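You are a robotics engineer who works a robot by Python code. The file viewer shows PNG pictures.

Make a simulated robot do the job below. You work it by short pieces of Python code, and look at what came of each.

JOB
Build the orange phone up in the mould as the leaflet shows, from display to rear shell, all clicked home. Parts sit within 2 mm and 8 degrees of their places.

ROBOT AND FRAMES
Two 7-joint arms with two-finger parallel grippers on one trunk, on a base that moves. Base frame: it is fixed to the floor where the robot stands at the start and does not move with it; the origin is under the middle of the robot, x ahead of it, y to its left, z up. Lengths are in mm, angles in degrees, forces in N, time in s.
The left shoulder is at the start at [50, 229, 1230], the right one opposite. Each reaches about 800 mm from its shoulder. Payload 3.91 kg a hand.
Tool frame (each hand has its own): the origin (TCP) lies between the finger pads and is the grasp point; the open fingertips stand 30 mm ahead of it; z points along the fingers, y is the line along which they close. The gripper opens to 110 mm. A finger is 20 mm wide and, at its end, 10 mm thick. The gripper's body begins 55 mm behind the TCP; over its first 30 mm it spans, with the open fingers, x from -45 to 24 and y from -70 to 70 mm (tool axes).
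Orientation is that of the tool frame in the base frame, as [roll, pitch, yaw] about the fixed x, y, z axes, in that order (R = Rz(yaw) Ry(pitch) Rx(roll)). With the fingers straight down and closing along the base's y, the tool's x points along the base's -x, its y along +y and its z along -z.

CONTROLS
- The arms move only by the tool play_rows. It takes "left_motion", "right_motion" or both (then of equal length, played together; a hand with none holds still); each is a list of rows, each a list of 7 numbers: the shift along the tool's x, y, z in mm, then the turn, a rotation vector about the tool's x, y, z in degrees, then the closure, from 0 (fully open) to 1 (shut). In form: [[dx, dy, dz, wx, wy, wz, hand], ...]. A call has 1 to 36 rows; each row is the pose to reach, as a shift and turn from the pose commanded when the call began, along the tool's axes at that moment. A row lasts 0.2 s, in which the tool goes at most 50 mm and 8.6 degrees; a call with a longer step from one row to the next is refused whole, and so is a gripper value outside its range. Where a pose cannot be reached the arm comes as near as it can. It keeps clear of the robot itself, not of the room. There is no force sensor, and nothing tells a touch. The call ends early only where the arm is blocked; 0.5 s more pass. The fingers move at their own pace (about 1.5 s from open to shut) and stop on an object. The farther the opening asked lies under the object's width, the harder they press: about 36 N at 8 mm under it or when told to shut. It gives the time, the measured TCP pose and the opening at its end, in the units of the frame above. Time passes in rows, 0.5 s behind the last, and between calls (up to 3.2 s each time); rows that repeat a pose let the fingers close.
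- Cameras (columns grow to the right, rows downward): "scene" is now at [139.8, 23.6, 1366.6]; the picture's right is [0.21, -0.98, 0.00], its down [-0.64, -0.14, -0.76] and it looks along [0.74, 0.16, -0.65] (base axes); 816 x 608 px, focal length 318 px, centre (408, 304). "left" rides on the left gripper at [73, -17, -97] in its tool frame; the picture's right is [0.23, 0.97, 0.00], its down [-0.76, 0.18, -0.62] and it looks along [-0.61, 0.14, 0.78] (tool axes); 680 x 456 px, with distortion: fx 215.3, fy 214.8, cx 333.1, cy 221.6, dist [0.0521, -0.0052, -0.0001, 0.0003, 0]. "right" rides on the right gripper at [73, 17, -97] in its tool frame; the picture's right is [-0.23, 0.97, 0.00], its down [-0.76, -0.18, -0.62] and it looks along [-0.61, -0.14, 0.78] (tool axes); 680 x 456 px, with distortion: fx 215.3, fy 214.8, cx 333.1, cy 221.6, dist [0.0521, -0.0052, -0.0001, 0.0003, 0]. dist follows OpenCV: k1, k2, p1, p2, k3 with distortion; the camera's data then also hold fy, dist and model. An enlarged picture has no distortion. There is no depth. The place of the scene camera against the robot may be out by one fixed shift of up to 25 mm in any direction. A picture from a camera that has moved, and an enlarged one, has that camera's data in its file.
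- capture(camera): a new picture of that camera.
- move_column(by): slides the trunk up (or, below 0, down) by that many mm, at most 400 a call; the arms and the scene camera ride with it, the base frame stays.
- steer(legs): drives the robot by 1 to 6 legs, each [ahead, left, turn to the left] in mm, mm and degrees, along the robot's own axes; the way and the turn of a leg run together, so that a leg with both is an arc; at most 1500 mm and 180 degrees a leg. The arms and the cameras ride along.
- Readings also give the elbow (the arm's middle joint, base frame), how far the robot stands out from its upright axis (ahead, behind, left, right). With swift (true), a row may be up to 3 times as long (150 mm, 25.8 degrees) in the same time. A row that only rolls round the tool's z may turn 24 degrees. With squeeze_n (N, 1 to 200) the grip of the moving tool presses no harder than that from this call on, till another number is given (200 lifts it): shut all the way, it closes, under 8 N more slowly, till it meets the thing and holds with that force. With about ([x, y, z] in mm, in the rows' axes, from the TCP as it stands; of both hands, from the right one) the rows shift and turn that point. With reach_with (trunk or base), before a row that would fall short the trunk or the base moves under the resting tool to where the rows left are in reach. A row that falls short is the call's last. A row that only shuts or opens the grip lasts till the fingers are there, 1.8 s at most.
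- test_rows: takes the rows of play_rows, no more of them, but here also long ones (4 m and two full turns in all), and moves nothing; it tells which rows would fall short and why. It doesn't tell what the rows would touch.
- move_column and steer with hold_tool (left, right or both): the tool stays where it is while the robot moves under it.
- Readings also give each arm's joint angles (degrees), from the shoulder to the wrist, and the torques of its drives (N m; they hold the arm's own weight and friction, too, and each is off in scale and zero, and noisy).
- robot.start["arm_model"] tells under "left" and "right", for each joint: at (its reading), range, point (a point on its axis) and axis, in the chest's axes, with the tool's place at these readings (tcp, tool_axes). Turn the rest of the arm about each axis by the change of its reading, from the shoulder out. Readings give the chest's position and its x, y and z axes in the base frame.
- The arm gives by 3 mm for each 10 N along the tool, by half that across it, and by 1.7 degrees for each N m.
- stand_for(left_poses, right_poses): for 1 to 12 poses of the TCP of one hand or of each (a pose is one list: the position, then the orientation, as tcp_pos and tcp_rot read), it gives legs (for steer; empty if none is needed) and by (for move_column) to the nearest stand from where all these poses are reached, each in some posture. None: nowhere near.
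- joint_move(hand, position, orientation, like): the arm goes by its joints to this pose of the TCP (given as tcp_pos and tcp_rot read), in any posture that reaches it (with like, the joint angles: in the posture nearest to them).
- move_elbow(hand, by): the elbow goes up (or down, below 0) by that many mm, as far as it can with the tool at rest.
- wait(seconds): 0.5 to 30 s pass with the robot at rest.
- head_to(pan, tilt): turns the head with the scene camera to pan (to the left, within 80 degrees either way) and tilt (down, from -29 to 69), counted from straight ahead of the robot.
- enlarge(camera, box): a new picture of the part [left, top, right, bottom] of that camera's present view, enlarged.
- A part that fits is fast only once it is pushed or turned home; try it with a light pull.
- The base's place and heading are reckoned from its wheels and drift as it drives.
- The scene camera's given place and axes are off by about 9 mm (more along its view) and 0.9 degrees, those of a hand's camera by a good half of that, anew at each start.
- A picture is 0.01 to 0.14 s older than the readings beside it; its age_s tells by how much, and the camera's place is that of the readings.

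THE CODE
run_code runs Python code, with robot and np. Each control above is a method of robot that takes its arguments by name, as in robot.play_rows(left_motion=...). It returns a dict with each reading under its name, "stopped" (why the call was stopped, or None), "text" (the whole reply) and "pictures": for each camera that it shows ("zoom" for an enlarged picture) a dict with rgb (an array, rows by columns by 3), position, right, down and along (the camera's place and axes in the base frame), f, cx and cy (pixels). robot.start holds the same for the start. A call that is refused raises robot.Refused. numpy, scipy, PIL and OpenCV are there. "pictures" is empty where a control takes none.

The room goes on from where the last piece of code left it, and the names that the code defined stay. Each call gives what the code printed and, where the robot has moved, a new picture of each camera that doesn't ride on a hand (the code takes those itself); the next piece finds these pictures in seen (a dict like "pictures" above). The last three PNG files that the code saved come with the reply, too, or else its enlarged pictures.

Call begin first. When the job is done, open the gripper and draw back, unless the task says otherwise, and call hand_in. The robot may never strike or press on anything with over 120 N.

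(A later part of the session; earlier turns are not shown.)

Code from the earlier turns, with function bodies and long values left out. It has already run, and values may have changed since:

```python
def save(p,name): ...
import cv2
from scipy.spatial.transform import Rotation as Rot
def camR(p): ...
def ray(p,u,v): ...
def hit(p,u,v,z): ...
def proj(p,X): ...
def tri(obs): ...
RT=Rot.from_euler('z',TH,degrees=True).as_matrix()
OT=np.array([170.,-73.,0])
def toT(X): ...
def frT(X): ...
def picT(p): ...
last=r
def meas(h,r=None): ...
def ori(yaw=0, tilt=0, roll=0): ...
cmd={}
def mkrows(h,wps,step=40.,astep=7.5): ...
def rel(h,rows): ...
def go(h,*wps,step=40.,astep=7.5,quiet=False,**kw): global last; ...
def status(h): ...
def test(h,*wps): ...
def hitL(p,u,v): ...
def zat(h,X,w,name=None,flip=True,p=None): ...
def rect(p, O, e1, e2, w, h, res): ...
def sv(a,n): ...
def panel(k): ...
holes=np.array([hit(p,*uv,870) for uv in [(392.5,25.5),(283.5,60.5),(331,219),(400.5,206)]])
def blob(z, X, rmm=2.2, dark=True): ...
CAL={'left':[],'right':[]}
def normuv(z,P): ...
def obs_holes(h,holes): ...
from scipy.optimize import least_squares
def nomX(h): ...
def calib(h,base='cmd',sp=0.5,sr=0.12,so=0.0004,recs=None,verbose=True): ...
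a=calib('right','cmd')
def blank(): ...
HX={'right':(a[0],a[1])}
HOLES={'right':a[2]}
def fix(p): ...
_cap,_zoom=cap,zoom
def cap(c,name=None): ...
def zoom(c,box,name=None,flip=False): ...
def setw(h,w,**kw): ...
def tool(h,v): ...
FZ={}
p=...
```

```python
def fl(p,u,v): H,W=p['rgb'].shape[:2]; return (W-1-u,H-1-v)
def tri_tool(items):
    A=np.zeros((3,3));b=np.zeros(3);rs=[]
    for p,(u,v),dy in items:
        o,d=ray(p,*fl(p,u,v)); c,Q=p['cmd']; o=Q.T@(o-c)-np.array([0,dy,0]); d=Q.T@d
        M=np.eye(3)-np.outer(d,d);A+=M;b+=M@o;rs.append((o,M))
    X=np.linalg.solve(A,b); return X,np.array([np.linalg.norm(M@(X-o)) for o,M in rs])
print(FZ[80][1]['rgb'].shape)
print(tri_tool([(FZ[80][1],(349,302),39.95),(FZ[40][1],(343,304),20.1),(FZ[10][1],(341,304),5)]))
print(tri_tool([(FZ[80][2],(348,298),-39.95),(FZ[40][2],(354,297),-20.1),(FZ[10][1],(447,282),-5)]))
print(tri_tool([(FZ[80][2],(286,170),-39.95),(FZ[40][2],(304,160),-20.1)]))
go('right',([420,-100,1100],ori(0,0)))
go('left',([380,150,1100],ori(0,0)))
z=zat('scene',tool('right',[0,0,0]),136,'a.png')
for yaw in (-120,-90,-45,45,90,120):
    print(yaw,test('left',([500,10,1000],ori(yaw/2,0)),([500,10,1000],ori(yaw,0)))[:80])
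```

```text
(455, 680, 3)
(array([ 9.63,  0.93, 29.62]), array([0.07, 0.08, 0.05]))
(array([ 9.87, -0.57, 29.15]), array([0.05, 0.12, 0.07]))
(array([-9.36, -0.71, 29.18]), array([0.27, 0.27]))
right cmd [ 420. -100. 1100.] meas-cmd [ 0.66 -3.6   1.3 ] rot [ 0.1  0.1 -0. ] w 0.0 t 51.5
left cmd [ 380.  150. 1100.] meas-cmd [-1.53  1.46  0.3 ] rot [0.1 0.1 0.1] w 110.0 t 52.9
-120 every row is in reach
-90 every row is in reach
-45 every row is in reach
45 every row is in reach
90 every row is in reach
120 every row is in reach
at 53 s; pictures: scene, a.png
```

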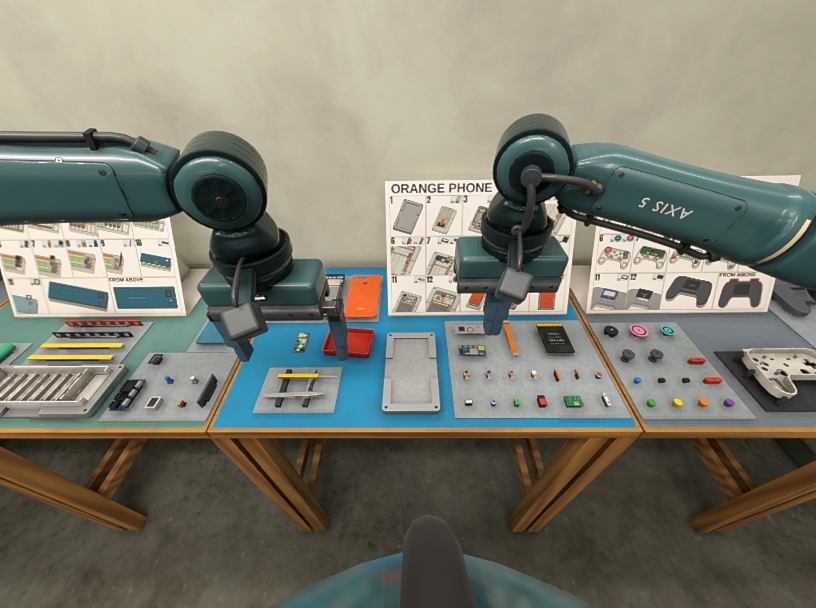

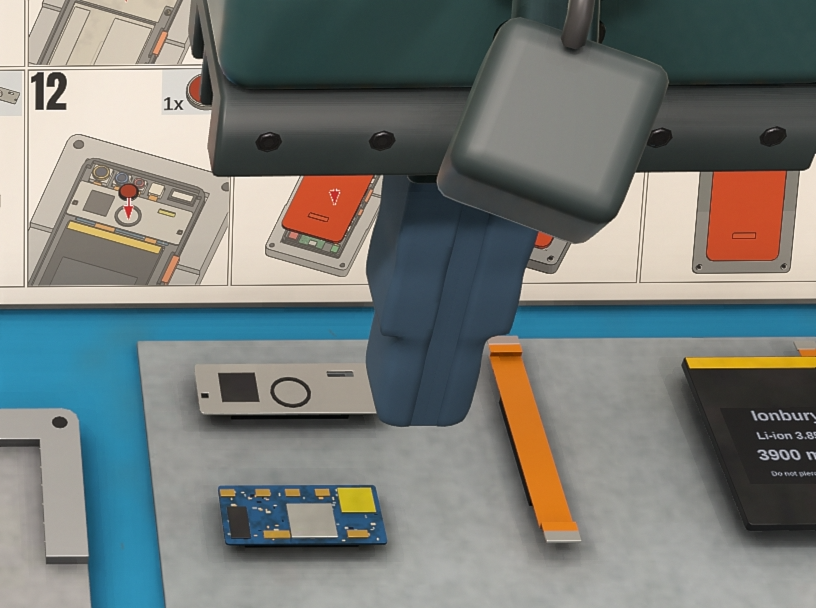

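```python
go('right',([400,-330,1120],ori(0,0)),quiet=True)
holes=HOLES['right'].copy()
go('left',([480,20,1000],ori(0,0)))
p=cap('left'); 
hl=[]
for X in holes:
    z=zat('left',X,114,p=p); b=blob(z,X); print(b); hl.append(b[0] if b else X)
holes=np.array(hl)
for pos,o in [([500,20,1000],(0,0)),([480,10,960],(0,0)),([460,20,940],(0,0)),([500,0,960],(30,0)),([520,10,960],(60,0)),([505,20,960],(90,0)),([505,30,1000],(90,0)),([520,20,970],(120,0)),([510,10,970],(45,-15)),([500,10,970],(0,-20)),([500,10,970],(0,12)),([500,20,970],(-40,0)),([510,10,970],(-90,0)),([490,10,970],(0,0,20)),([490,10,970],(0,0,-20)),([480,10,960],(0,0))]:
    go('left',(pos,ori(*o)),quiet=True)
    rec=obs_holes('left',holes); print('   ',list(rec['obs']),end='')
al=calib('left','cmd'); blank()
```

```text
left cmd [ 480.   20. 1000.] meas-cmd [-0.07  1.7   0.3 ] rot [ 0.2  0.2 -0. ] w 110.0 t 56.0
(array([421.99,  52.14, 864.56]), np.float64(26.960000000000004))
(array([421.81, -37.65, 864.9 ]), np.float64(26.660000000000004))
(array([592.99, -37.92, 865.09]), np.float64(25.880000000000003))
(array([593.42,  51.77, 865.01]), np.float64(25.900000000000002))
    [0, 1, 2, 3]    [0, 1, 2, 3]    [0, 1]    [0, 1, 3]    [0, 1, 2, 3]    [0, 1, 2]    [0, 1, 2, 3]    [0, 1, 3]    [0, 1, 3]    [0, 1]    [0, 2, 3]    [0, 1, 2, 3]    [0, 2, 3]    [0, 1, 2, 3]    [0, 1, 2, 3]    [0, 1, 2, 3]cmd cost 125.36830417437315 dt [-2.18  1.72  0.26] sd [0.61 0.45 1.04] dr [ 0.04 -0.37  0.15] sd [0.08 0.15 0.18]
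[[423.21  51.03 863.9 ]
 [422.41 -38.32 864.1 ]
 [593.07 -39.88 863.73]
 [593.93  49.44 863.75]] [0.55 0.41 1.03]
D rms [0.32 0.45 0.61] [0.05 0.1  0.22] obs rms 0.00013598194353832028
at 79 s; pictures: scene, n.png
```

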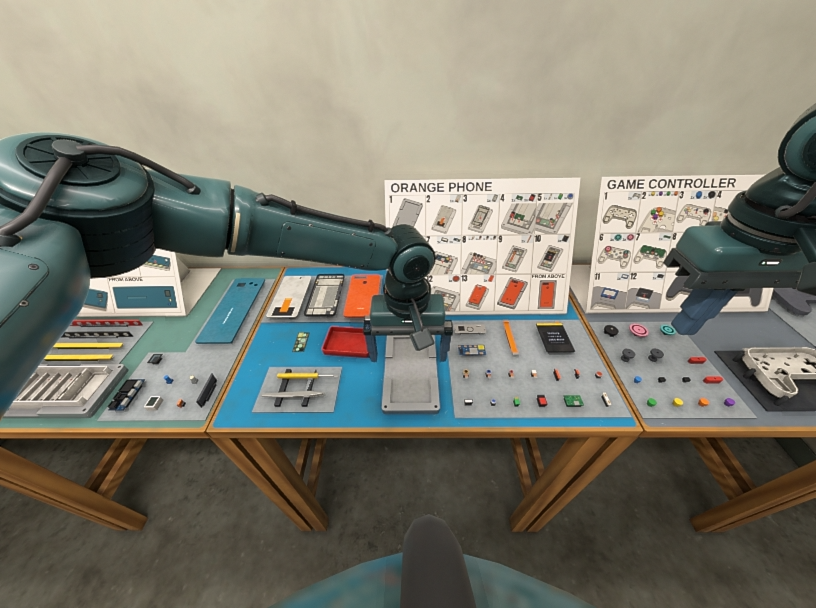

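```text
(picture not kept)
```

```python
HA,HB=171.0/2,89.5/2
HM=np.array([[-HA,HB,0],[-HA,-HB,0],[HA,-HB,0],[HA,HB,0.]])
def calib2(h,sp=0.45,sr=0.12,so=0.00025):
    recs=CAL[h]; t0,R0=nomX(h); n=len(recs)
    def unpack(x): return t0+x[:3],R0@Rot.from_rotvec(x[3:6]).as_matrix(),x[6:9],Rot.from_rotvec(x[9:12]).as_matrix(),x[12:].reshape(n,6)
    def f(x):
        t,R,o,W,D=unpack(x); out=[]; H=HM@W.T+o
        for r,d in zip(recs,D):
            p,Q=r['cmd']; p=p+d[:3]; Q=Rot.from_rotvec(d[3:]).as_matrix()@Q
            cp,cR=p+Q@t,Q@R
            for i,uv in r['obs'].items():
                c=(H[i]-cp)@cR; out+=list((c[:2]/c[2]-uv)/so)
        out+=list((D[:,:3]/sp).ravel())+list((np.degrees(D[:,3:])/np.array([sr,sr,2*sr])).ravel())
        return np.array(out)
    s=least_squares(f,np.r_[np.zeros(6),holes.mean(0),np.zeros(3+6*n)],x_scale='jac')
    t,R,o,W,D=unpack(s.x); sd=np.sqrt(np.diag(np.linalg.inv(s.jac.T@s.jac)))
    print(h,'cost',2*s.cost,'t',t,sd[:3],'dr',np.degrees(s.x[3:6]),np.degrees(sd[3:6]),'o',o,'W',np.degrees(s.x[9:12]),np.degrees(sd[9:12]))
    return t,R,o,W,D
cr=calib2('right'); cl=calib2('left')
for r,d in zip(CAL['left'],cl[4]): print(r['cmd'][0],d[:3],np.degrees(d[3:]))
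HX={'right':(cr[0],cr[1]),'left':(cl[0],cl[1])}
FL={}
for w in (80,40,10):
    ww=setw('left',w); p=cap('left')
    FL[w]=(ww,zat('left',tool('left',[5,w/2,22]),114,p=p),zat('left',tool('left',[5,-w/2,22]),114,p=p)); print(ww)
def crop(w,k): return FL[w][k]['rgb'][::-1,::-1][120:340,240:440]
sv(cv2.resize(np.hstack([crop(w,k) for w in (80,40,10) for k in (1,2)]),None,fx=1,fy=1),'a.png')
```

```text
right cost 60.17922617143369 t [ 75.48  16.62 -92.48] [0.26 0.36 0.7 ] dr [ 0.18 -0.37  0.11] [0.06 0.12 0.14] o [507.88   8.83 865.27] W [-0.06 -0.04 -0.28] [0.06 0.06 0.18]
left cost 107.97782324179234 t [ 71.01 -15.41 -96.43] [0.24 0.37 0.72] dr [ 0.04 -0.43  0.25] [0.06 0.14 0.16] o [508.12   5.51 863.72] W [ 0.02  0.07 -0.64] [0.06 0.06 0.21]
[ 500.   20. 1000.] [-0.64  0.52  0.31] [ 0.02  0.09 -0.  ]
[480.  10. 960.] [-0.06 -0.37 -0.23] [-0.01 -0.07  0.02]
[460.  20. 940.] [-0.25 -0.15  0.33] [-0.02  0.04  0.04]
[500.   0. 960.] [-0.25 -0.18 -0.61] [-0.04  0.22  0.12]
[520.  10. 960.] [0.55 0.44 0.11] [0.03 0.15 0.14]
[505.  20. 960.] [-0.09 -0.28 -0.52] [-0.02 -0.06  0.05]
[ 505.   30. 1000.] [-0.   -0.83 -0.37] [-0.08 -0.18 -0.11]
[520.  20. 970.] [ 0.16 -0.13 -0.83] [ 0.04 -0.04 -0.07]
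[510.  10. 970.] [ 0.23  0.13 -0.11] [ 0.04  0.13 -0.03]
[500.  10. 970.] [-0.1   0.51  0.18] [0.09 0.03 0.05]
[500.  10. 970.] [0.57 0.26 1.9 ] [ 0.03 -0.28 -0.04]
[500.  20. 970.] [-0.02 -0.21 -0.44] [ 0.03 -0.03  0.05]
[510.  10. 970.] [-0.49 -0.32 -0.06] [-0.02  0.12  0.52]
[490.  10. 970.] [-0.03  0.46 -0.3 ] [-0.16  0.06 -0.72]
[490.  10. 970.] [0.46 0.93 0.58] [ 0.05 -0.07 -0.2 ]
[480.  10. 960.] [-0.02 -0.78  0.04] [ 0.06 -0.13  0.06]
79.8
40.1
9.9
at 82 s; pictures: scene, a.png
```

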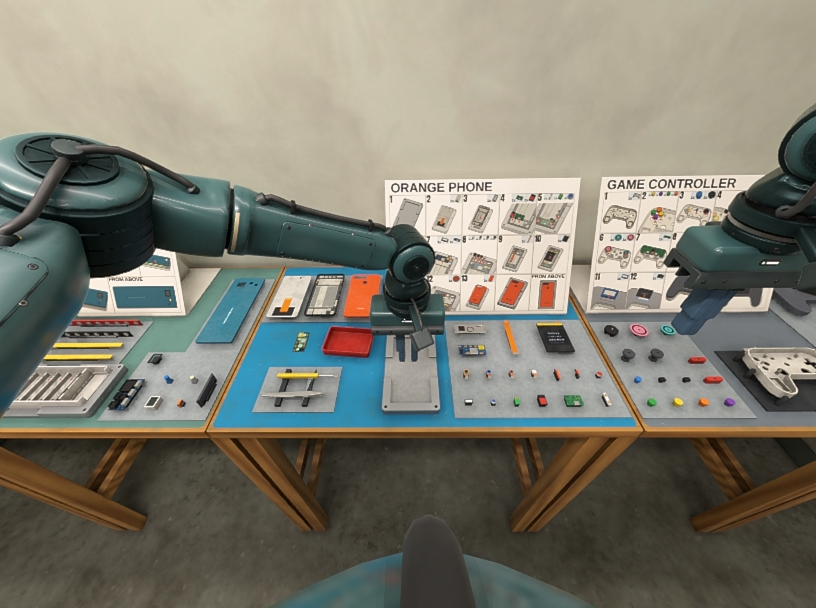

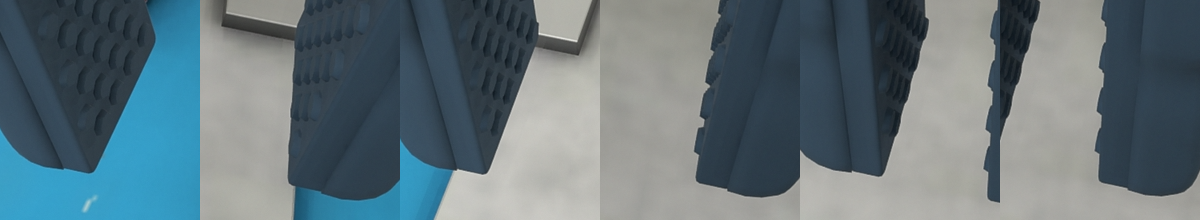

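```python
for w in FL: FL[w]=(FL[w][0],fix(FL[w][1]),fix(FL[w][2]))
for w in FZ: FZ[w]=(FZ[w][0],fix(FZ[w][1]),fix(FZ[w][2]))
print(tri_tool([(FL[80][1],(333,294),39.9),(FL[40][1],(327,295),20.05),(FL[10][1],(322,296),4.95)]))
print(tri_tool([(FL[80][2],(328,305),-39.9),(FL[40][2],(335,303),-20.05),(FL[10][2],(338,303),-4.95)]))
print(tri_tool([(FZ[80][1],(349,302),39.95),(FZ[40][1],(343,304),20.1),(FZ[10][1],(341,304),5)]))
print(tri_tool([(FZ[80][2],(348,298),-39.95),(FZ[40][2],(354,297),-20.1),(FZ[10][1],(447,282),-5)]))
WO={'right':(cr[3],cr[2]),'left':(cl[3],cl[2])}
for h in cmd:
    W,o=WO[h]; cmd[h]=[W.T@(cmd[h][0]-o),W.T@cmd[h][1]]
WM=Rot.from_euler('z',-0.28,degrees=True).as_matrix(); 
OT=OT+RT@np.array([508.4,7.5,865.4]); RT=RT@WM
status('left');status('right')
setw('left',110)
go('left',([-20,0,110],ori(0)))
def ortho(p,c,w,h,res): return rect(p,c,[0,-1,0],[-1,0,0],w,h,res)
go('left',([150,200,130],ori(0)))
p=cap('left'); sv(p['rgb'][::-1,::-1],'a.png')
```

```text
(array([ 8.91,  0.86, 30.43]), array([0.09, 0.12, 0.07]))
(array([ 9.68, -0.86, 29.84]), array([0.09, 0.11, 0.09]))
(array([ 9.27,  0.78, 29.64]), array([0.08, 0.08, 0.06]))
(array([ 9.54, -0.72, 29.19]), array([0.06, 0.12, 0.06]))
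left cmd [-28.29   4.21  96.24] meas-cmd [ 0.51 -0.   -0.04] rot [ 0.22 -0.12 -0.16] w 9.9 t 81.8
right cmd [-106.04 -339.63  254.42] meas-cmd [-2.47  1.13  0.18] rot [-0.07  0.16  0.  ] w 0.0 t 81.8
left cmd [-20.   0. 110.] meas-cmd [-0.99 -2.87 -0.7 ] rot [ 0.2  -0.   -0.42] w 109.4 t 84.0
left cmd [150. 200. 130.] meas-cmd [ 0.38 -0.99 -0.9 ] rot [-0.1  -0.1  -0.22] w 109.4 t 86.3
at 86 s; pictures: scene, a.png
```

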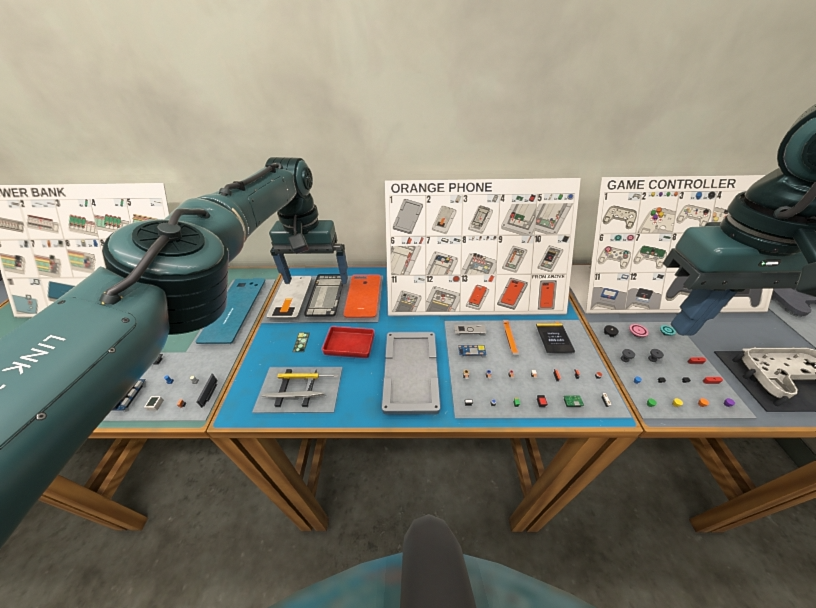

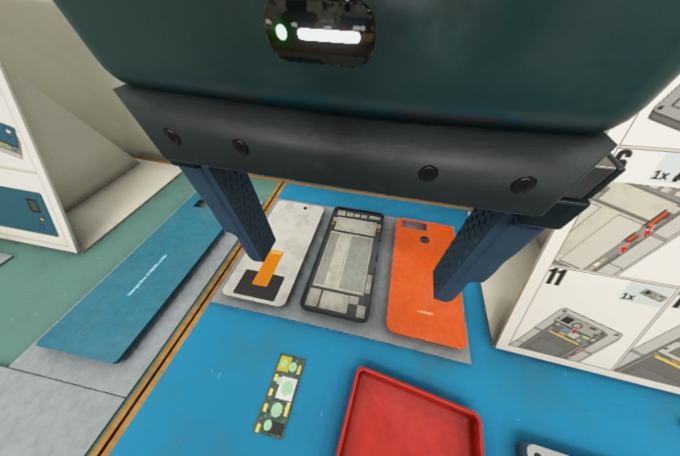

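```python
print(hit(p,*fl(p,275,255),-5),hit(p,*fl(p,345,262),-5),hit(p,*fl(p,427,282),-5))
def zbox(h,pts,p=None,m=6):
    p=p or cap(h); uv=proj(p,pts); H,W=p['rgb'].shape[:2]
    lo,hi=uv.min(0)-m,uv.max(0)+m; c=(lo+hi)/2; w=max(hi[0]-lo[0],(hi[1]-lo[1])*W/H,W/6); w=min(w,W); hh=w*H/W
    u=np.clip(c[0],w/2,W-w/2); v=np.clip(c[1],hh/2,H-hh/2)
    return zoom(h,[u-w/2,v-hh/2,u+w/2,v+hh/2])
def mosaic(h,c,w,hh,res=0.1,tile=45,p=None):
    # several 6x zooms covering a patch of the plane z=c[2]; returns list of pictures
    p=p or cap(h); H,W=p['rgb'].shape[:2]
    pts=np.array([[c[0]+a*hh/2,c[1]+b*w/2,c[2]] for a in np.linspace(-1,1,15) for b in np.linspace(-1,1,15)])
    uv=proj(p,pts); ok=(uv[:,0]>0)&(uv[:,0]<W)&(uv[:,1]>0)&(uv[:,1]<(300 if h!='scene' else H)); uv=uv[ok]
    bw=W/6*1.0; bh=bw*H/W; out=[]
    lo,hi=uv.min(0)-2,uv.max(0)+2
    nu=max(1,int(np.ceil((hi[0]-lo[0]-8)/(bw-10)))); nv=max(1,int(np.ceil((hi[1]-lo[1]-8)/(bh-10))))
    for u in (np.linspace(lo[0]+bw/2-2,hi[0]-bw/2+2,nu) if nu>1 else [(lo[0]+hi[0])/2]):
        for v in (np.linspace(lo[1]+bh/2-2,hi[1]-bh/2+2,nv) if nv>1 else [(lo[1]+hi[1])/2]):
            if not np.any((abs(uv[:,0]-u)<bw/2+3)&(abs(uv[:,1]-v)<bh/2+3)): continue
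            uu=np.clip(u,bw/2+1,W-bw/2-1); vv=np.clip(v,bh/2+1,H-bh/2-1)
            out.append(zoom(h,[uu-bw/2,vv-bh/2,uu+bw/2+0.5,vv+bh/2+.5]))
    return [p]+out
def rectm(ps,O,e1,e2,w,h,res):
    if isinstance(ps,dict): ps=[ps]
    W,H=int(round(w/res)),int(round(h/res))
    a,b=np.meshgrid((np.arange(W)-W/2)*res,(np.arange(H)-H/2)*res)
    X=np.array(O,float)+a.reshape(-1,1)*np.array(e1,float)+b.reshape(-1,1)*np.array(e2,float)
    out=np.zeros((H,W,3),np.uint8); best=np.zeros((H,W))
    for p in ps:
        uv=proj(p,X).astype(np.float32).reshape(H,W,2); hh,ww=p['rgb'].shape[:2]
        d=np.minimum(np.minimum(uv[...,0],ww-1-uv[...,0]),np.minimum(uv[...,1],hh-1-uv[...,1]))
        sc=np.where(d>1,p['f']+np.minimum(d,200)*0.5,0)
        m=sc>best
        if m.any():
            im=cv2.remap(np.ascontiguousarray(p['rgb']),uv[...,0],uv[...,1],cv2.INTER_CUBIC); out[m]=im[m]; best[m]=sc[m]
    return out
def ortho(ps,c,w,h,res,grid=10,gain=1.0,lines=False):
    im=rectm(ps,c,[0,-1,0],[-1,0,0],w,h,res)
    if gain!=1: im=(255*(im/255.)**(1/gain)).astype(np.uint8)
    if grid:
        im=im.copy(); H,W=im.shape[:2]
        xs=np.arange(np.ceil((c[0]-h/2)/grid)*grid,c[0]+h/2,grid); ys=np.arange(np.ceil((c[1]-w/2)/grid)*grid,c[1]+w/2,grid)
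        for x in xs:
            v=int(round(H/2-(x-c[0])/res)); cv2.line(im,(0,v),(8,v),(255,0,255),1); cv2.putText(im,'%g'%x,(10,v+4),0,0.4,(255,0,255),1,cv2.LINE_AA)
            for y in ys:
                u=int(round(W/2-(y-c[1])/res)); cv2.drawMarker(im,(u,v),(255,0,255),cv2.MARKER_CROSS,5,1)
        for y in ys:
            u=int(round(W/2-(y-c[1])/res)); cv2.line(im,(u,0),(u,8),(255,0,255),1); cv2.putText(im,'%g'%y,(u-10,20),0,0.4,(255,0,255),1,cv2.LINE_AA)
    return im
print(test('left',([235,195,90],ori(0,-15))))
print(last['chest position'])
```

```text
[204.91 303.94  -5.  ] [214.33 215.4   -5.  ] [209.59 117.01  -5.  ]
left hand would fall short: row 1 (row 1: the arm is stretched; short by 95.0 mm and 16.0 degrees; no clear posture reaches the last pose from here; it does with the base 200.0 mm ahead and 0.0 to the left; with reach_with the robot looks for a place from which the rows are in reach)
[170.5, -73.3, 1233.4]
at 86 s; pictures: scene
```

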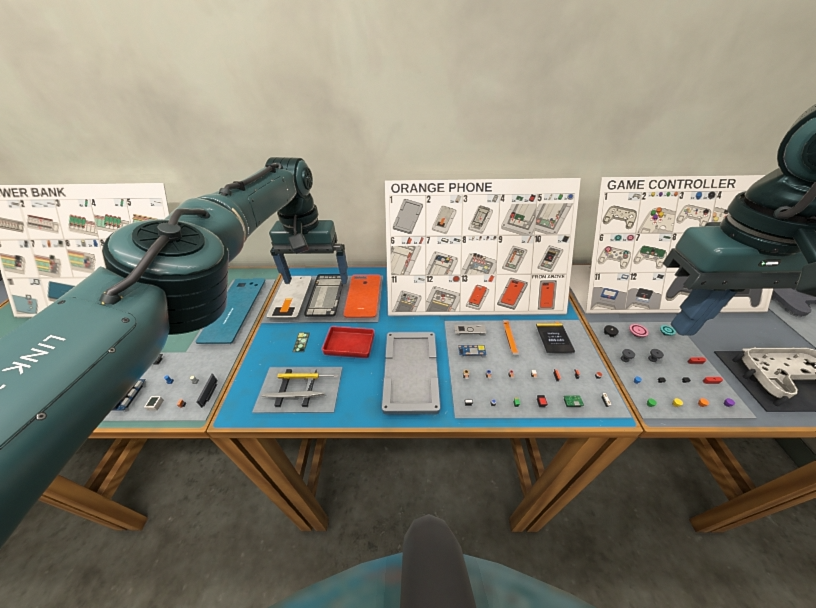

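```python
go('left',([-100,220,260],ori(0)),quiet=True)
go('right',([-100,-220,260],ori(0)),quiet=True)
m0={h:meas(h) for h in cmd}
last=robot.steer(legs=[[125,0,0]]); print(last['stopped'],last['robot x, y, heading'])
last=robot.move_column(by=-90); print(last['stopped'])
last=robot.head_to(pan=0,tilt=55); print(last['text'])
for h in cmd:
    cmd[h]=[meas(h)[0],cmd[h][1]]; print(h,meas(h)[0]-m0[h][0])
```

```text
None [284.4, -21.7, 22.8]
None
time: 94.0
left_tcp_pos: [574.4, 347.3, 1035.2]
left_tcp_rot: [180.0, 0.0, -157.7]
left_grip_width: 109.4
left_joint angles: [124.3, 52.2, -117.4, 113.3, 109.1, -83.0, 54.3]
left_joint torques: [10.89, -2.61, 5.56, -1.38, 0.06, -0.03, 0.11]
left_elbow: [311.6, 488.8, 1253.0]
right_tcp_pos: [742.3, -59.8, 1035.3]
right_tcp_rot: [-179.9, -0.1, -157.1]
right_grip_width: 0.0
right_joint angles: [87.9, 51.6, -72.7, 114.1, -84.6, 104.9, -116.9]
right_joint torques: [11.22, -0.04, 6.47, 0.13, 0.08, -0.18, -0.11]
right_elbow: [699.7, -347.1, 1144.9]
trunk travel left (down, up): [-367.0, 136.0]
robot x, y, heading: [284.9, -21.5, 22.8]
stands out: [458.0, 295.0, 533.0, 527.0]
chest position: [285.3, -25.1, 1147.7]
chest axes: [[0.9207, 0.3903, 0.0], [-0.3903, 0.9207, 0.0], [0.0, 0.0, 1.0]]
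head pan, tilt: [0.0, 54.9]
left [126.68  -0.14 -89.9 ]
right [123.86   1.69 -89.6 ]
at 94 s; pictures: scene
```

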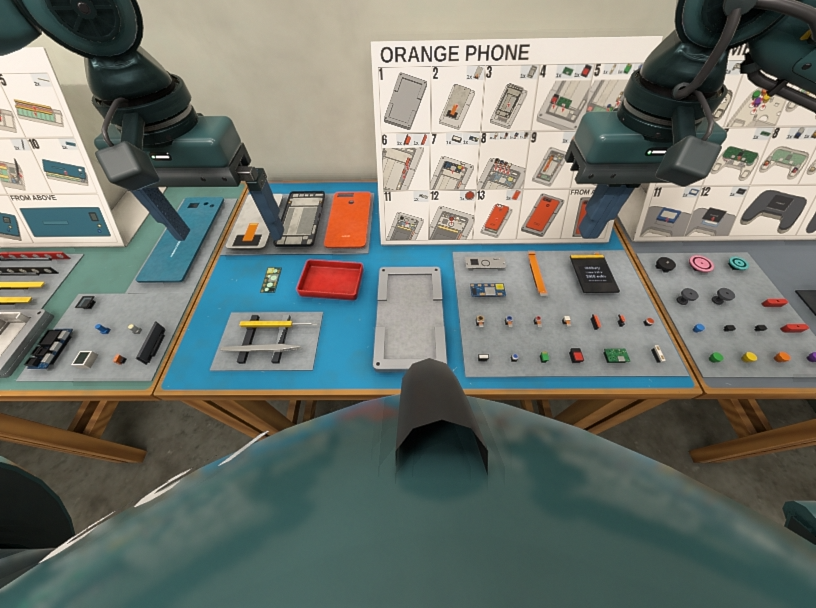

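```python
def pnp(h,obs,pts=None,sr=0.15,sp=3.,so=0.00025,c=None):
    pts=HM if pts is None else pts
    t,R=HX[h]; p0,Q0=c or cmd[h]
    def f(x):
        p=p0+x[:3];Q=Rot.from_rotvec(np.radians(x[3:])).as_matrix()@Q0; out=[]
        for i,uv in obs.items():
            cc=(pts[i]-(p+Q@t))@(Q@R); out+=list((cc[:2]/cc[2]-uv)/so)
        return np.r_[out,x[:3]/sp,x[3:]/np.array([sr,sr,2*sr])]
    s=least_squares(f,np.zeros(6)); return s.x,2*s.cost
def see_holes(h,p=None,H=None):
    p=p or cap(h); o={}
    for i,X in enumerate(HM if H is None else H):
        u,v=proj(p,X)[0]
        if not(8<u<672 and 8<v<285) or (X-p['position'])@p['along']<20: continue
        z=zat(h,X,114,p=p); b=blob(z,X)
        if b: o[i]=normuv(z,b[0])
    return o
def reloc(h,poses):
    A=[];B=[];Rs=[]
    for pos,o in poses:
        go(h,(pos,ori(*o)),quiet=True); ob=see_holes(h)
        if len(ob)<3: print('few',list(ob)); continue
        x,c=pnp(h,ob,sr=1.0,sp=20); print(h,list(ob),x,round(c,1))
        A.append(np.array(pos,float));B.append(np.array(pos)+x[:3]);Rs.append(x[3:])
    W=Rot.from_rotvec(np.radians(np.mean(Rs,0))).as_matrix(); t=np.mean(B,0)-W@np.mean(A,0)
    cmd[h]=[W@cmd[h][0]+t,W@cmd[h][1]]; print('shift',t,np.mean(Rs,0))
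PS=[([-20,0,120],(0,0)),([-30,5,95],(0,0)),([-15,-5,100],(0,-10)),([-25,-5,110],(0,0))]
reloc('right',PS); go('right',([-60,-260,180],ori(0)))
reloc('left',PS)
for q in ([215,304,20],[215,120,20],[0,0,20],[-70,0,30]): print(q,test('left',(q,ori(0)))[:150])
go('left',([-40,260,180],ori(0)))
for q,y in (([-70,-110,25],0),([-70,-360,25],0),([-70,-110,25],-90),([-70,-360,25],-90),([-70,25,25],-90),([-70,25,25],0),([90,-320,25],0),([70,30,25],-90)): print(q,y,test('right',(q,ori(y)))[:150])
blank()
```

```text
right [0, 1, 3] [-2.41 -1.25 -1.34 -0.08  0.19  0.27] 0.1
right [0, 1, 3] [-2.22 -1.23 -0.52 -0.13  0.17  0.28] 0.1
right [0, 1, 3] [-1.32 -1.11 -0.99  0.2   0.29  0.34] 0.2
right [0, 1, 3] [-1.93  0.1  -0.77 -0.19 -0.01  0.33] 0.1
shift [-2.27 -0.84 -0.97] [-0.05  0.16  0.3 ]
right cmd [ -60. -260.  180.] meas-cmd [-0.49 -0.07 -0.5 ] rot [-0.1   0.1  -0.12] w 0.0 t 99.9
left [0, 1, 2, 3] [-3.11 -0.13  1.02  0.26 -0.02 -0.04] 0.3
left [0, 1, 2, 3] [-3.11  0.44  0.52 -0.   -0.01 -0.06] 0.1
left [0, 1, 2, 3] [-3.49  0.31  0.73 -0.01  0.14 -0.11] 0.4
left [0, 1, 2, 3] [-2.47  0.11  0.45  0.01  0.   -0.04] 1.0
shift [-3.09  0.28  0.67] [ 0.06  0.03 -0.06]
[215, 304, 20] every row is in reach
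[215, 120, 20] every row is in reach
[0, 0, 20] every row is in reach
[-70, 0, 30] every row is in reach
left cmd [-40. 260. 180.] meas-cmd [ 2.02 -0.01 -2.4 ] rot [-0.2   0.2  -0.52] w 109.4 t 105.7
[-70, -110, 25] 0 every row is in reach
[-70, -360, 25] 0 every row is in reach
[-70, -110, 25] -90 every row is in reach
[-70, -360, 25] -90 every row is in reach
[-70, 25, 25] -90 every row is in reach
[-70, 25, 25] 0 every row is in reach
[90, -320, 25] 0 every row is in reach
[70, 30, 25] -90 every row is in reach
at 106 s; pictures: scene, n.png
```

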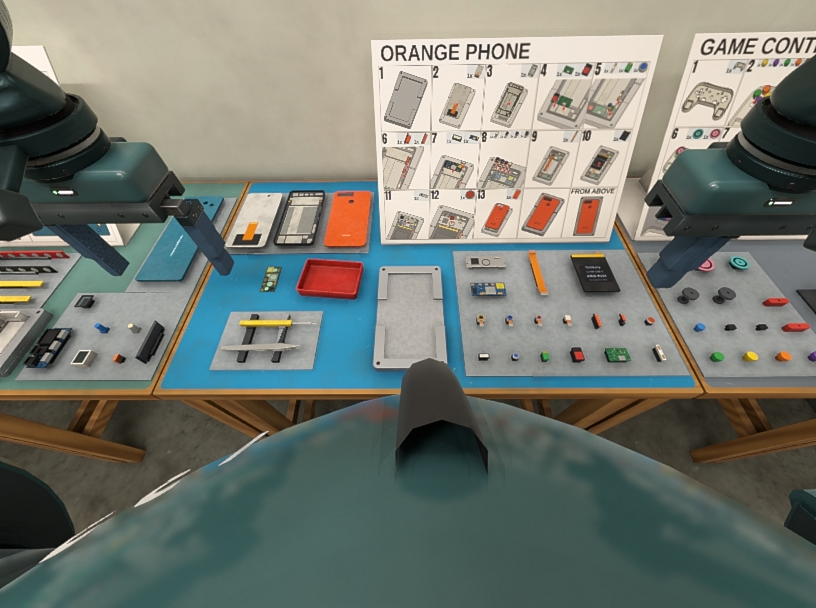

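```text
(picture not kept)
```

```python
V={}
go('left',([150,220,130],ori(0)),([215,215,65],ori(0)))
V['f1']=mosaic('left',[215,210,-5],290,190)
go('left',([150,215,55],ori(0)))
V['f2']=mosaic('left',[215,210,-5],290,190)
sv(ortho(V['f1'],[215,210,-5],300,200,0.22,grid=20),'a.png'); sv(ortho(V['f2'],[215,210,-5],300,200,0.22,grid=20),'b.png'); print(len(V['f1']),len(V['f2']))
```

```text
left cmd [215. 215.  65.] meas-cmd [ 1.35 -0.57 -1.4 ] rot [ 0.    0.3  -0.42] w 109.4 t 108.0
left cmd [150. 215.  55.] meas-cmd [ 2.05 -0.86  0.3 ] rot [ 0.   -0.   -0.32] w 109.4 t 108.7
24 20
at 109 s; pictures: scene, a.png, b.png
```

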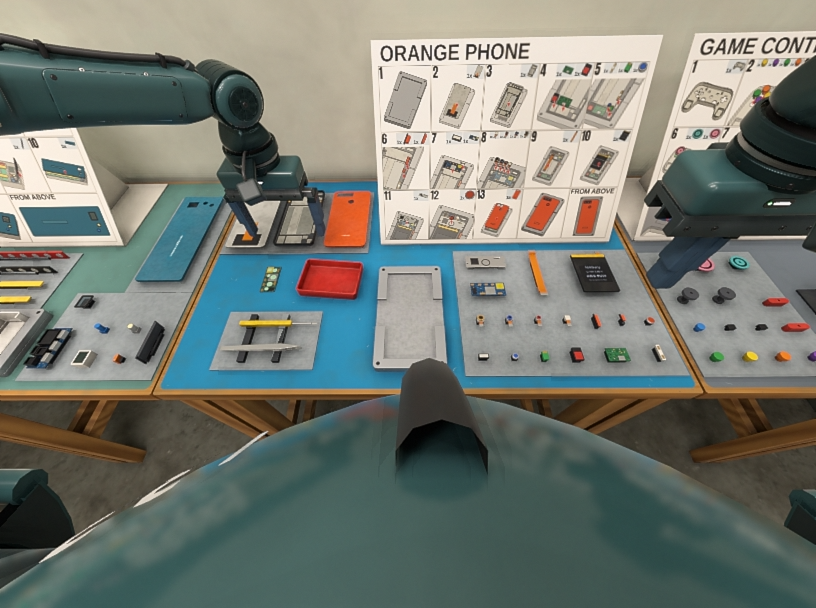

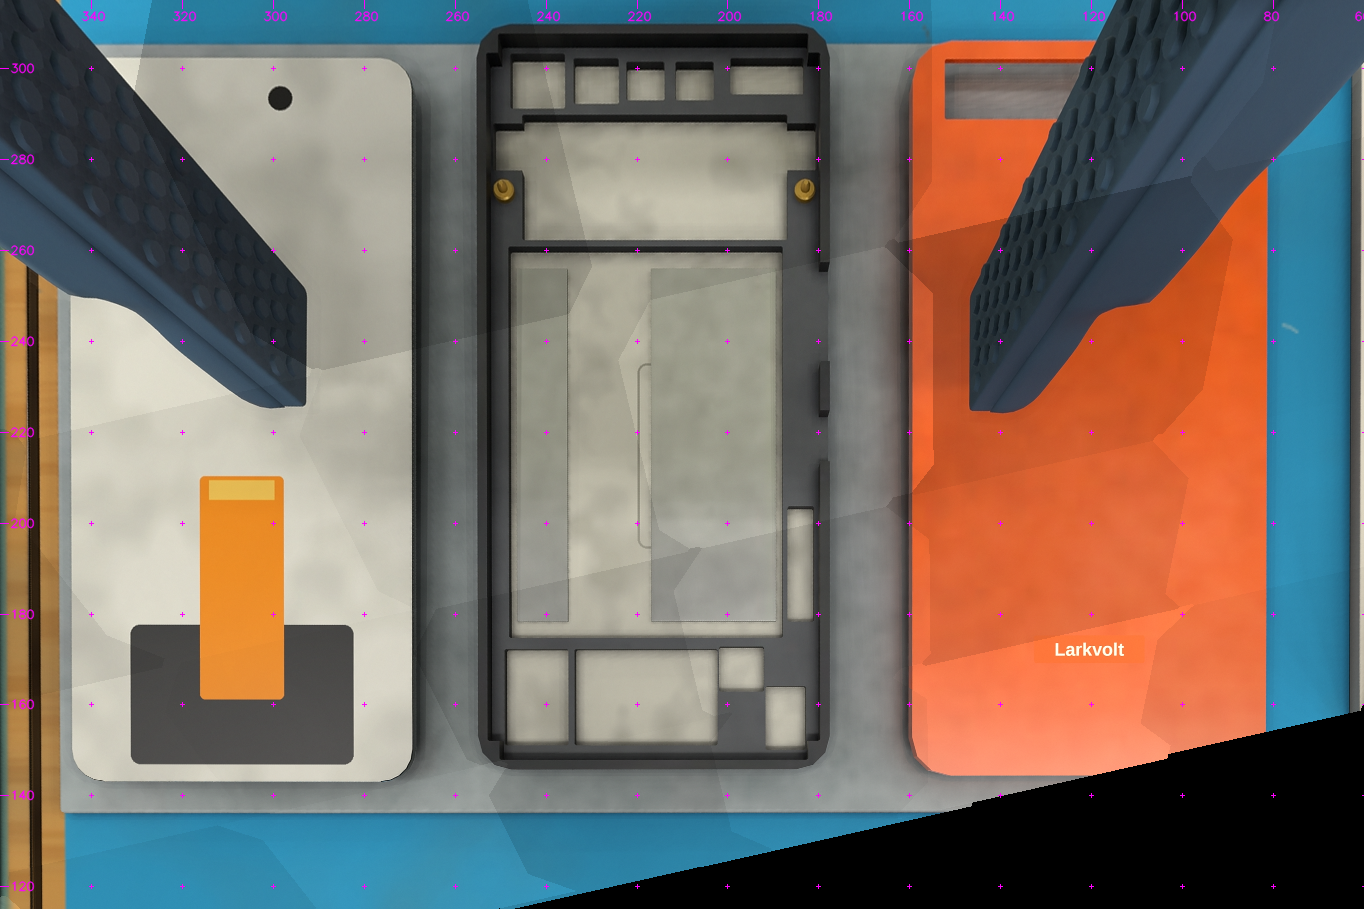

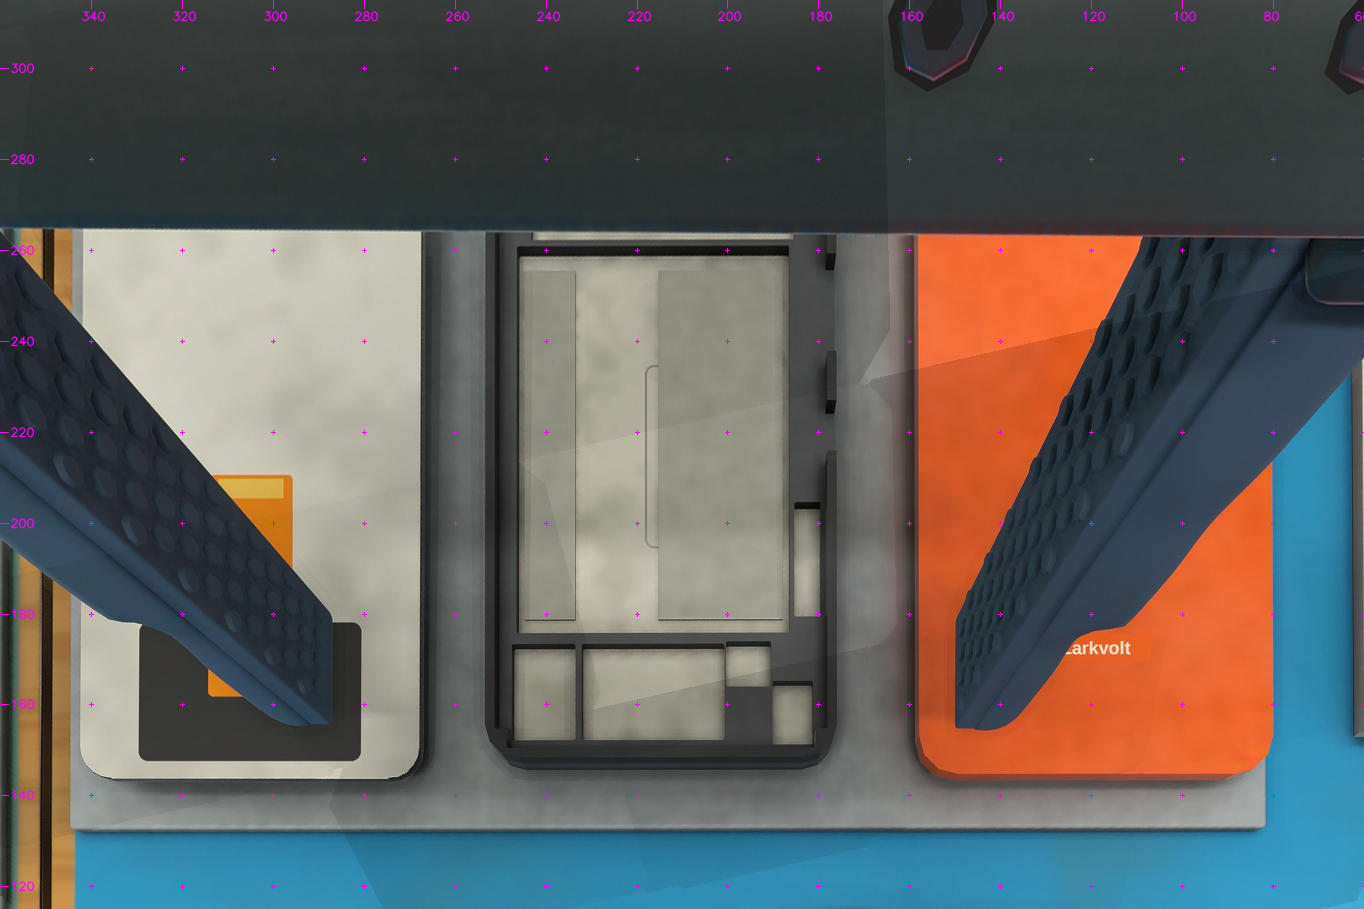

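```python
go('left',([100,230,90],ori(0,20)),([70,250,55],ori(0,40)))
V['f3']=mosaic('left',[150,210,-5],290,30)
im=rectm(V['f3'],[143,215,-5],[0,-1,0],[0,0,-1],280,40,0.2)
im2=rectm(V['f3'],[143,262,-5],[0,-1,0],[0,0,-1],98,28,0.07)
sv(np.vstack([im,im2]),'a.png'); print(V['f3'][0]['position'])
def corr(ps,x):
    # apply pose correction x (from pnp) to pictures
    out=[]
    for p in ps:
        q=dict(p); c,Q=p['cmd']; q['cmd']=[c+x[:3],Rot.from_rotvec(np.radians(x[3:])).as_matrix()@Q]; out.append(fix(q))
    return out
def survey(h,c,w,hh):
    p=cap(h); ob=see_holes(h,p); x,cost=pnp(h,ob) if ob else (np.zeros(6),0); print('pnp',list(ob),x,round(cost,1))
    return corr(mosaic(h,c,w,hh,p=p),x)
go('left',([0,100,110],ori(0,0)),([-15,10,85],ori(0,0)))
V['m1']=survey('left',[0,0,0],110,190)
sv(ortho(V['m1'],[0,0,0],120,200,0.2),'b.png')
```

```text
left cmd [ 70. 250.  55.] meas-cmd [1.81 0.34 0.6 ] rot [ 0.    0.   -0.12] w 109.4 t 110.3
[-46.38 234.59  83.23]
left cmd [-15.  10.  85.] meas-cmd [ 0.12  0.95 -0.8 ] rot [ 0.    0.2  -0.32] w 109.4 t 112.6
pnp [0, 1, 2, 3] [-0.3   0.01 -0.26  0.01  0.02  0.06] 0.5
at 113 s; pictures: scene, a.png, b.png
```

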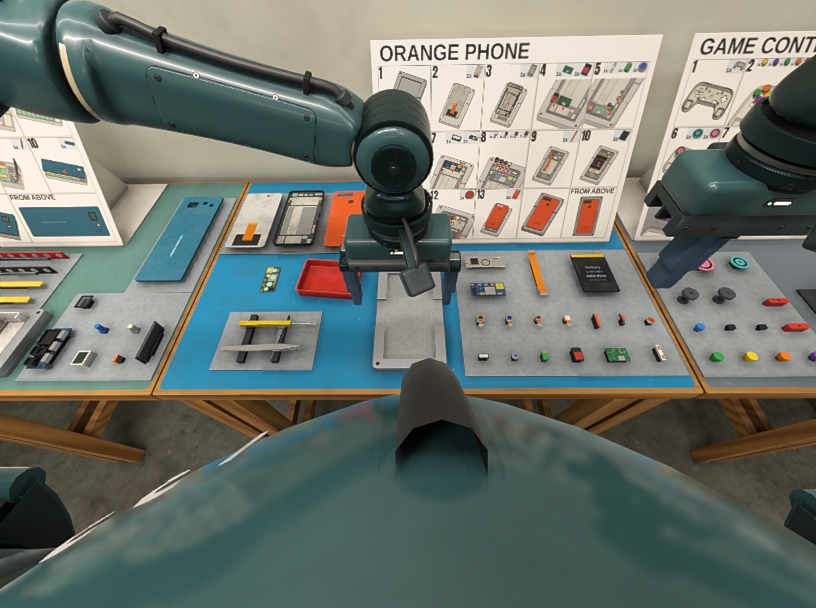

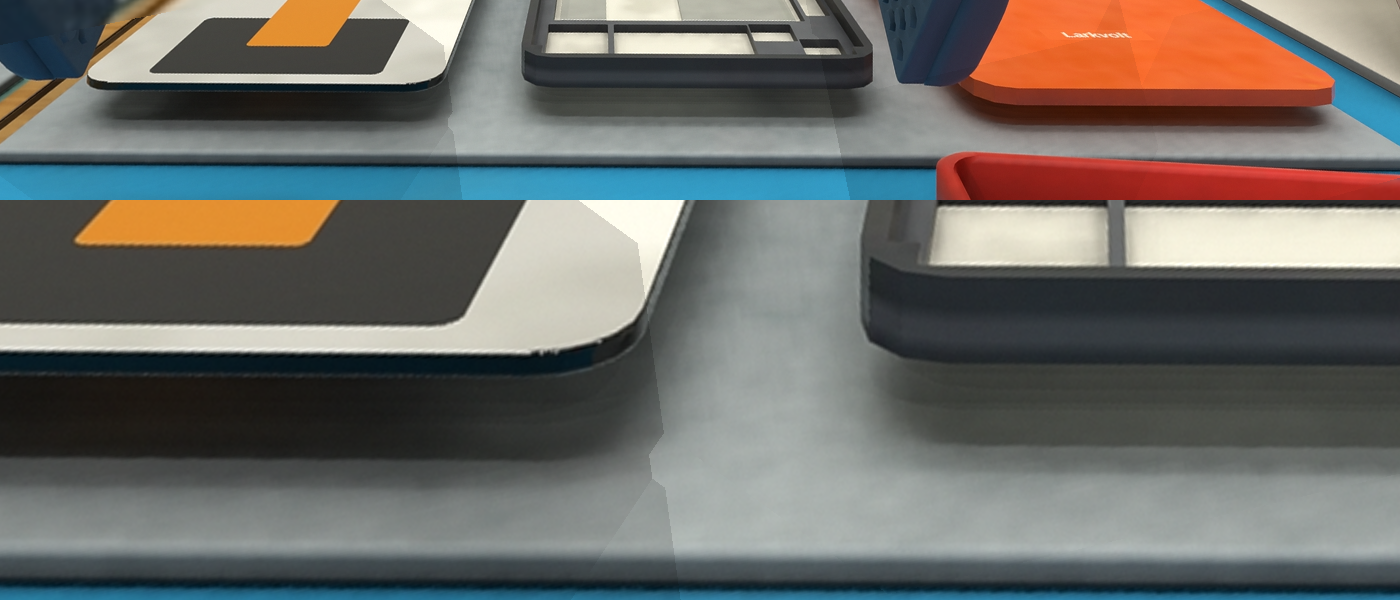

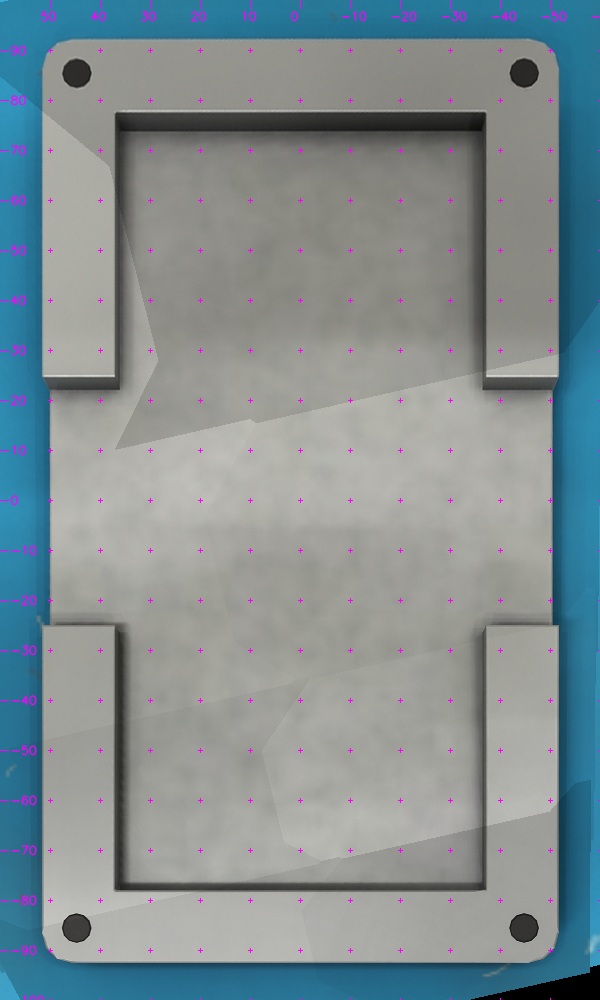

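```python
def wc(w): return float(np.clip(1-w/110.,0,1))
go('left',([100,200,110],ori(0),wc(84)),([213,304,70],ori(0)),([213,304,40],None,None,15))
V['d1']=mosaic('left',[220,304,-1],120,190)
sv(ortho(V['d1'],[220,304,-1],130,180,0.18),'a.png')
```

```text
left cmd [213. 304.  40.] meas-cmd [ 1.46 -1.4  -1.4 ] rot [-0.1   0.3  -0.32] w 84.5 t 115.5
at 115 s; pictures: scene, a.png
```

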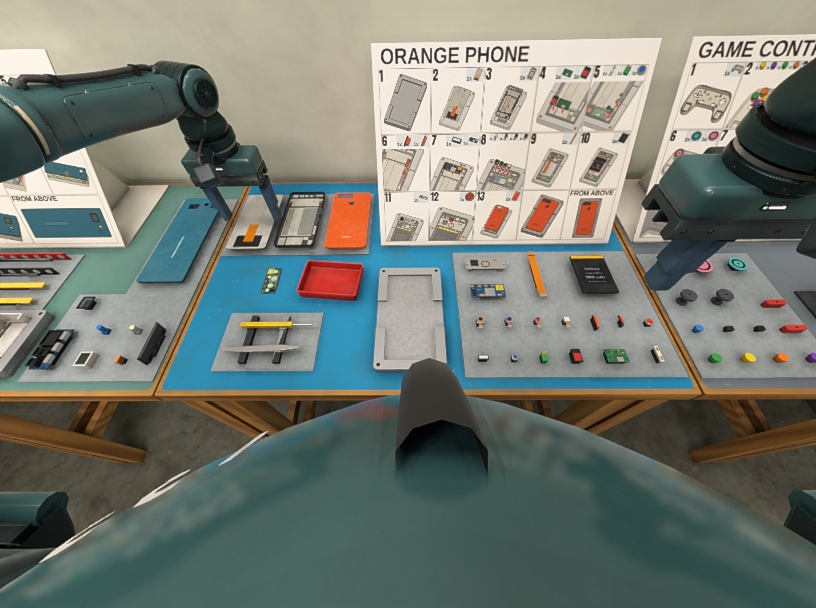

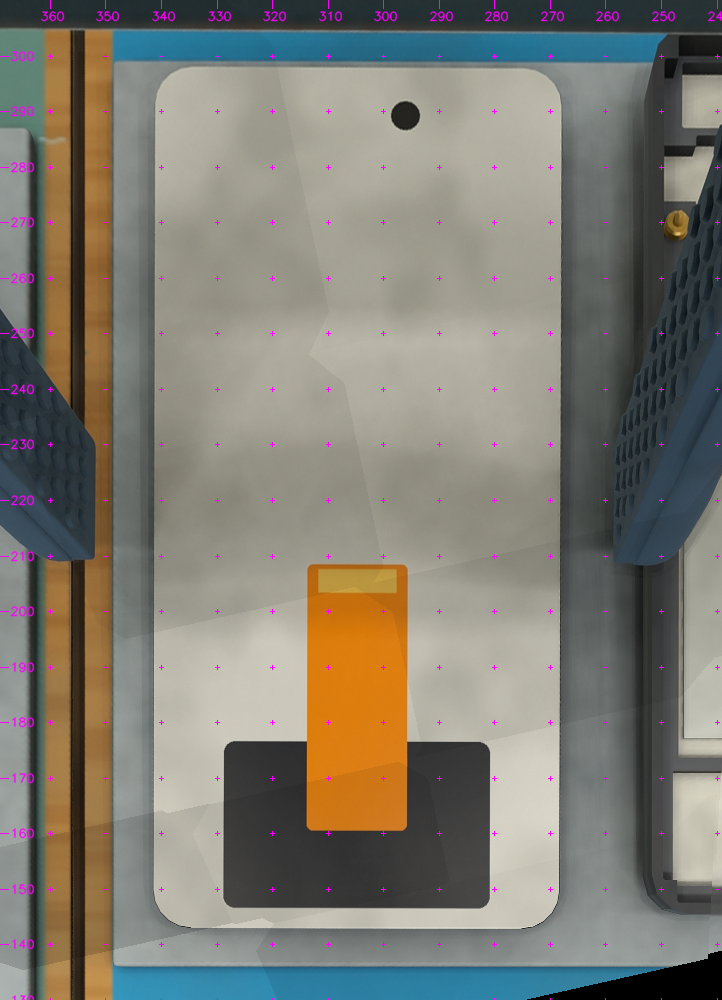

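```python
go('left',([212,304.6,40],None,wc(79)),([212,304.6,40],),([212,304.6,26.8],None,None,5))
def fingers(h,name='a.png',w=None):
    p=cap(h); w=last[h+'_grip_width'] if w is None else w
    a=zat(h,tool(h,[0,w/2,26]),114,p=p); b=zat(h,tool(h,[0,-w/2,26]),114,p=p)
    sv(np.hstack([a['rgb'][::-1,::-1],b['rgb'][::-1,::-1]]),name); return a,b
fingers('left');
```

```text
left cmd [212.  304.6  26.8] meas-cmd [ 3.61 -1.07 -1.  ] rot [-0.1   0.3  -0.32] w 78.5 t 117.0
at 117 s; pictures: scene, a.png
```

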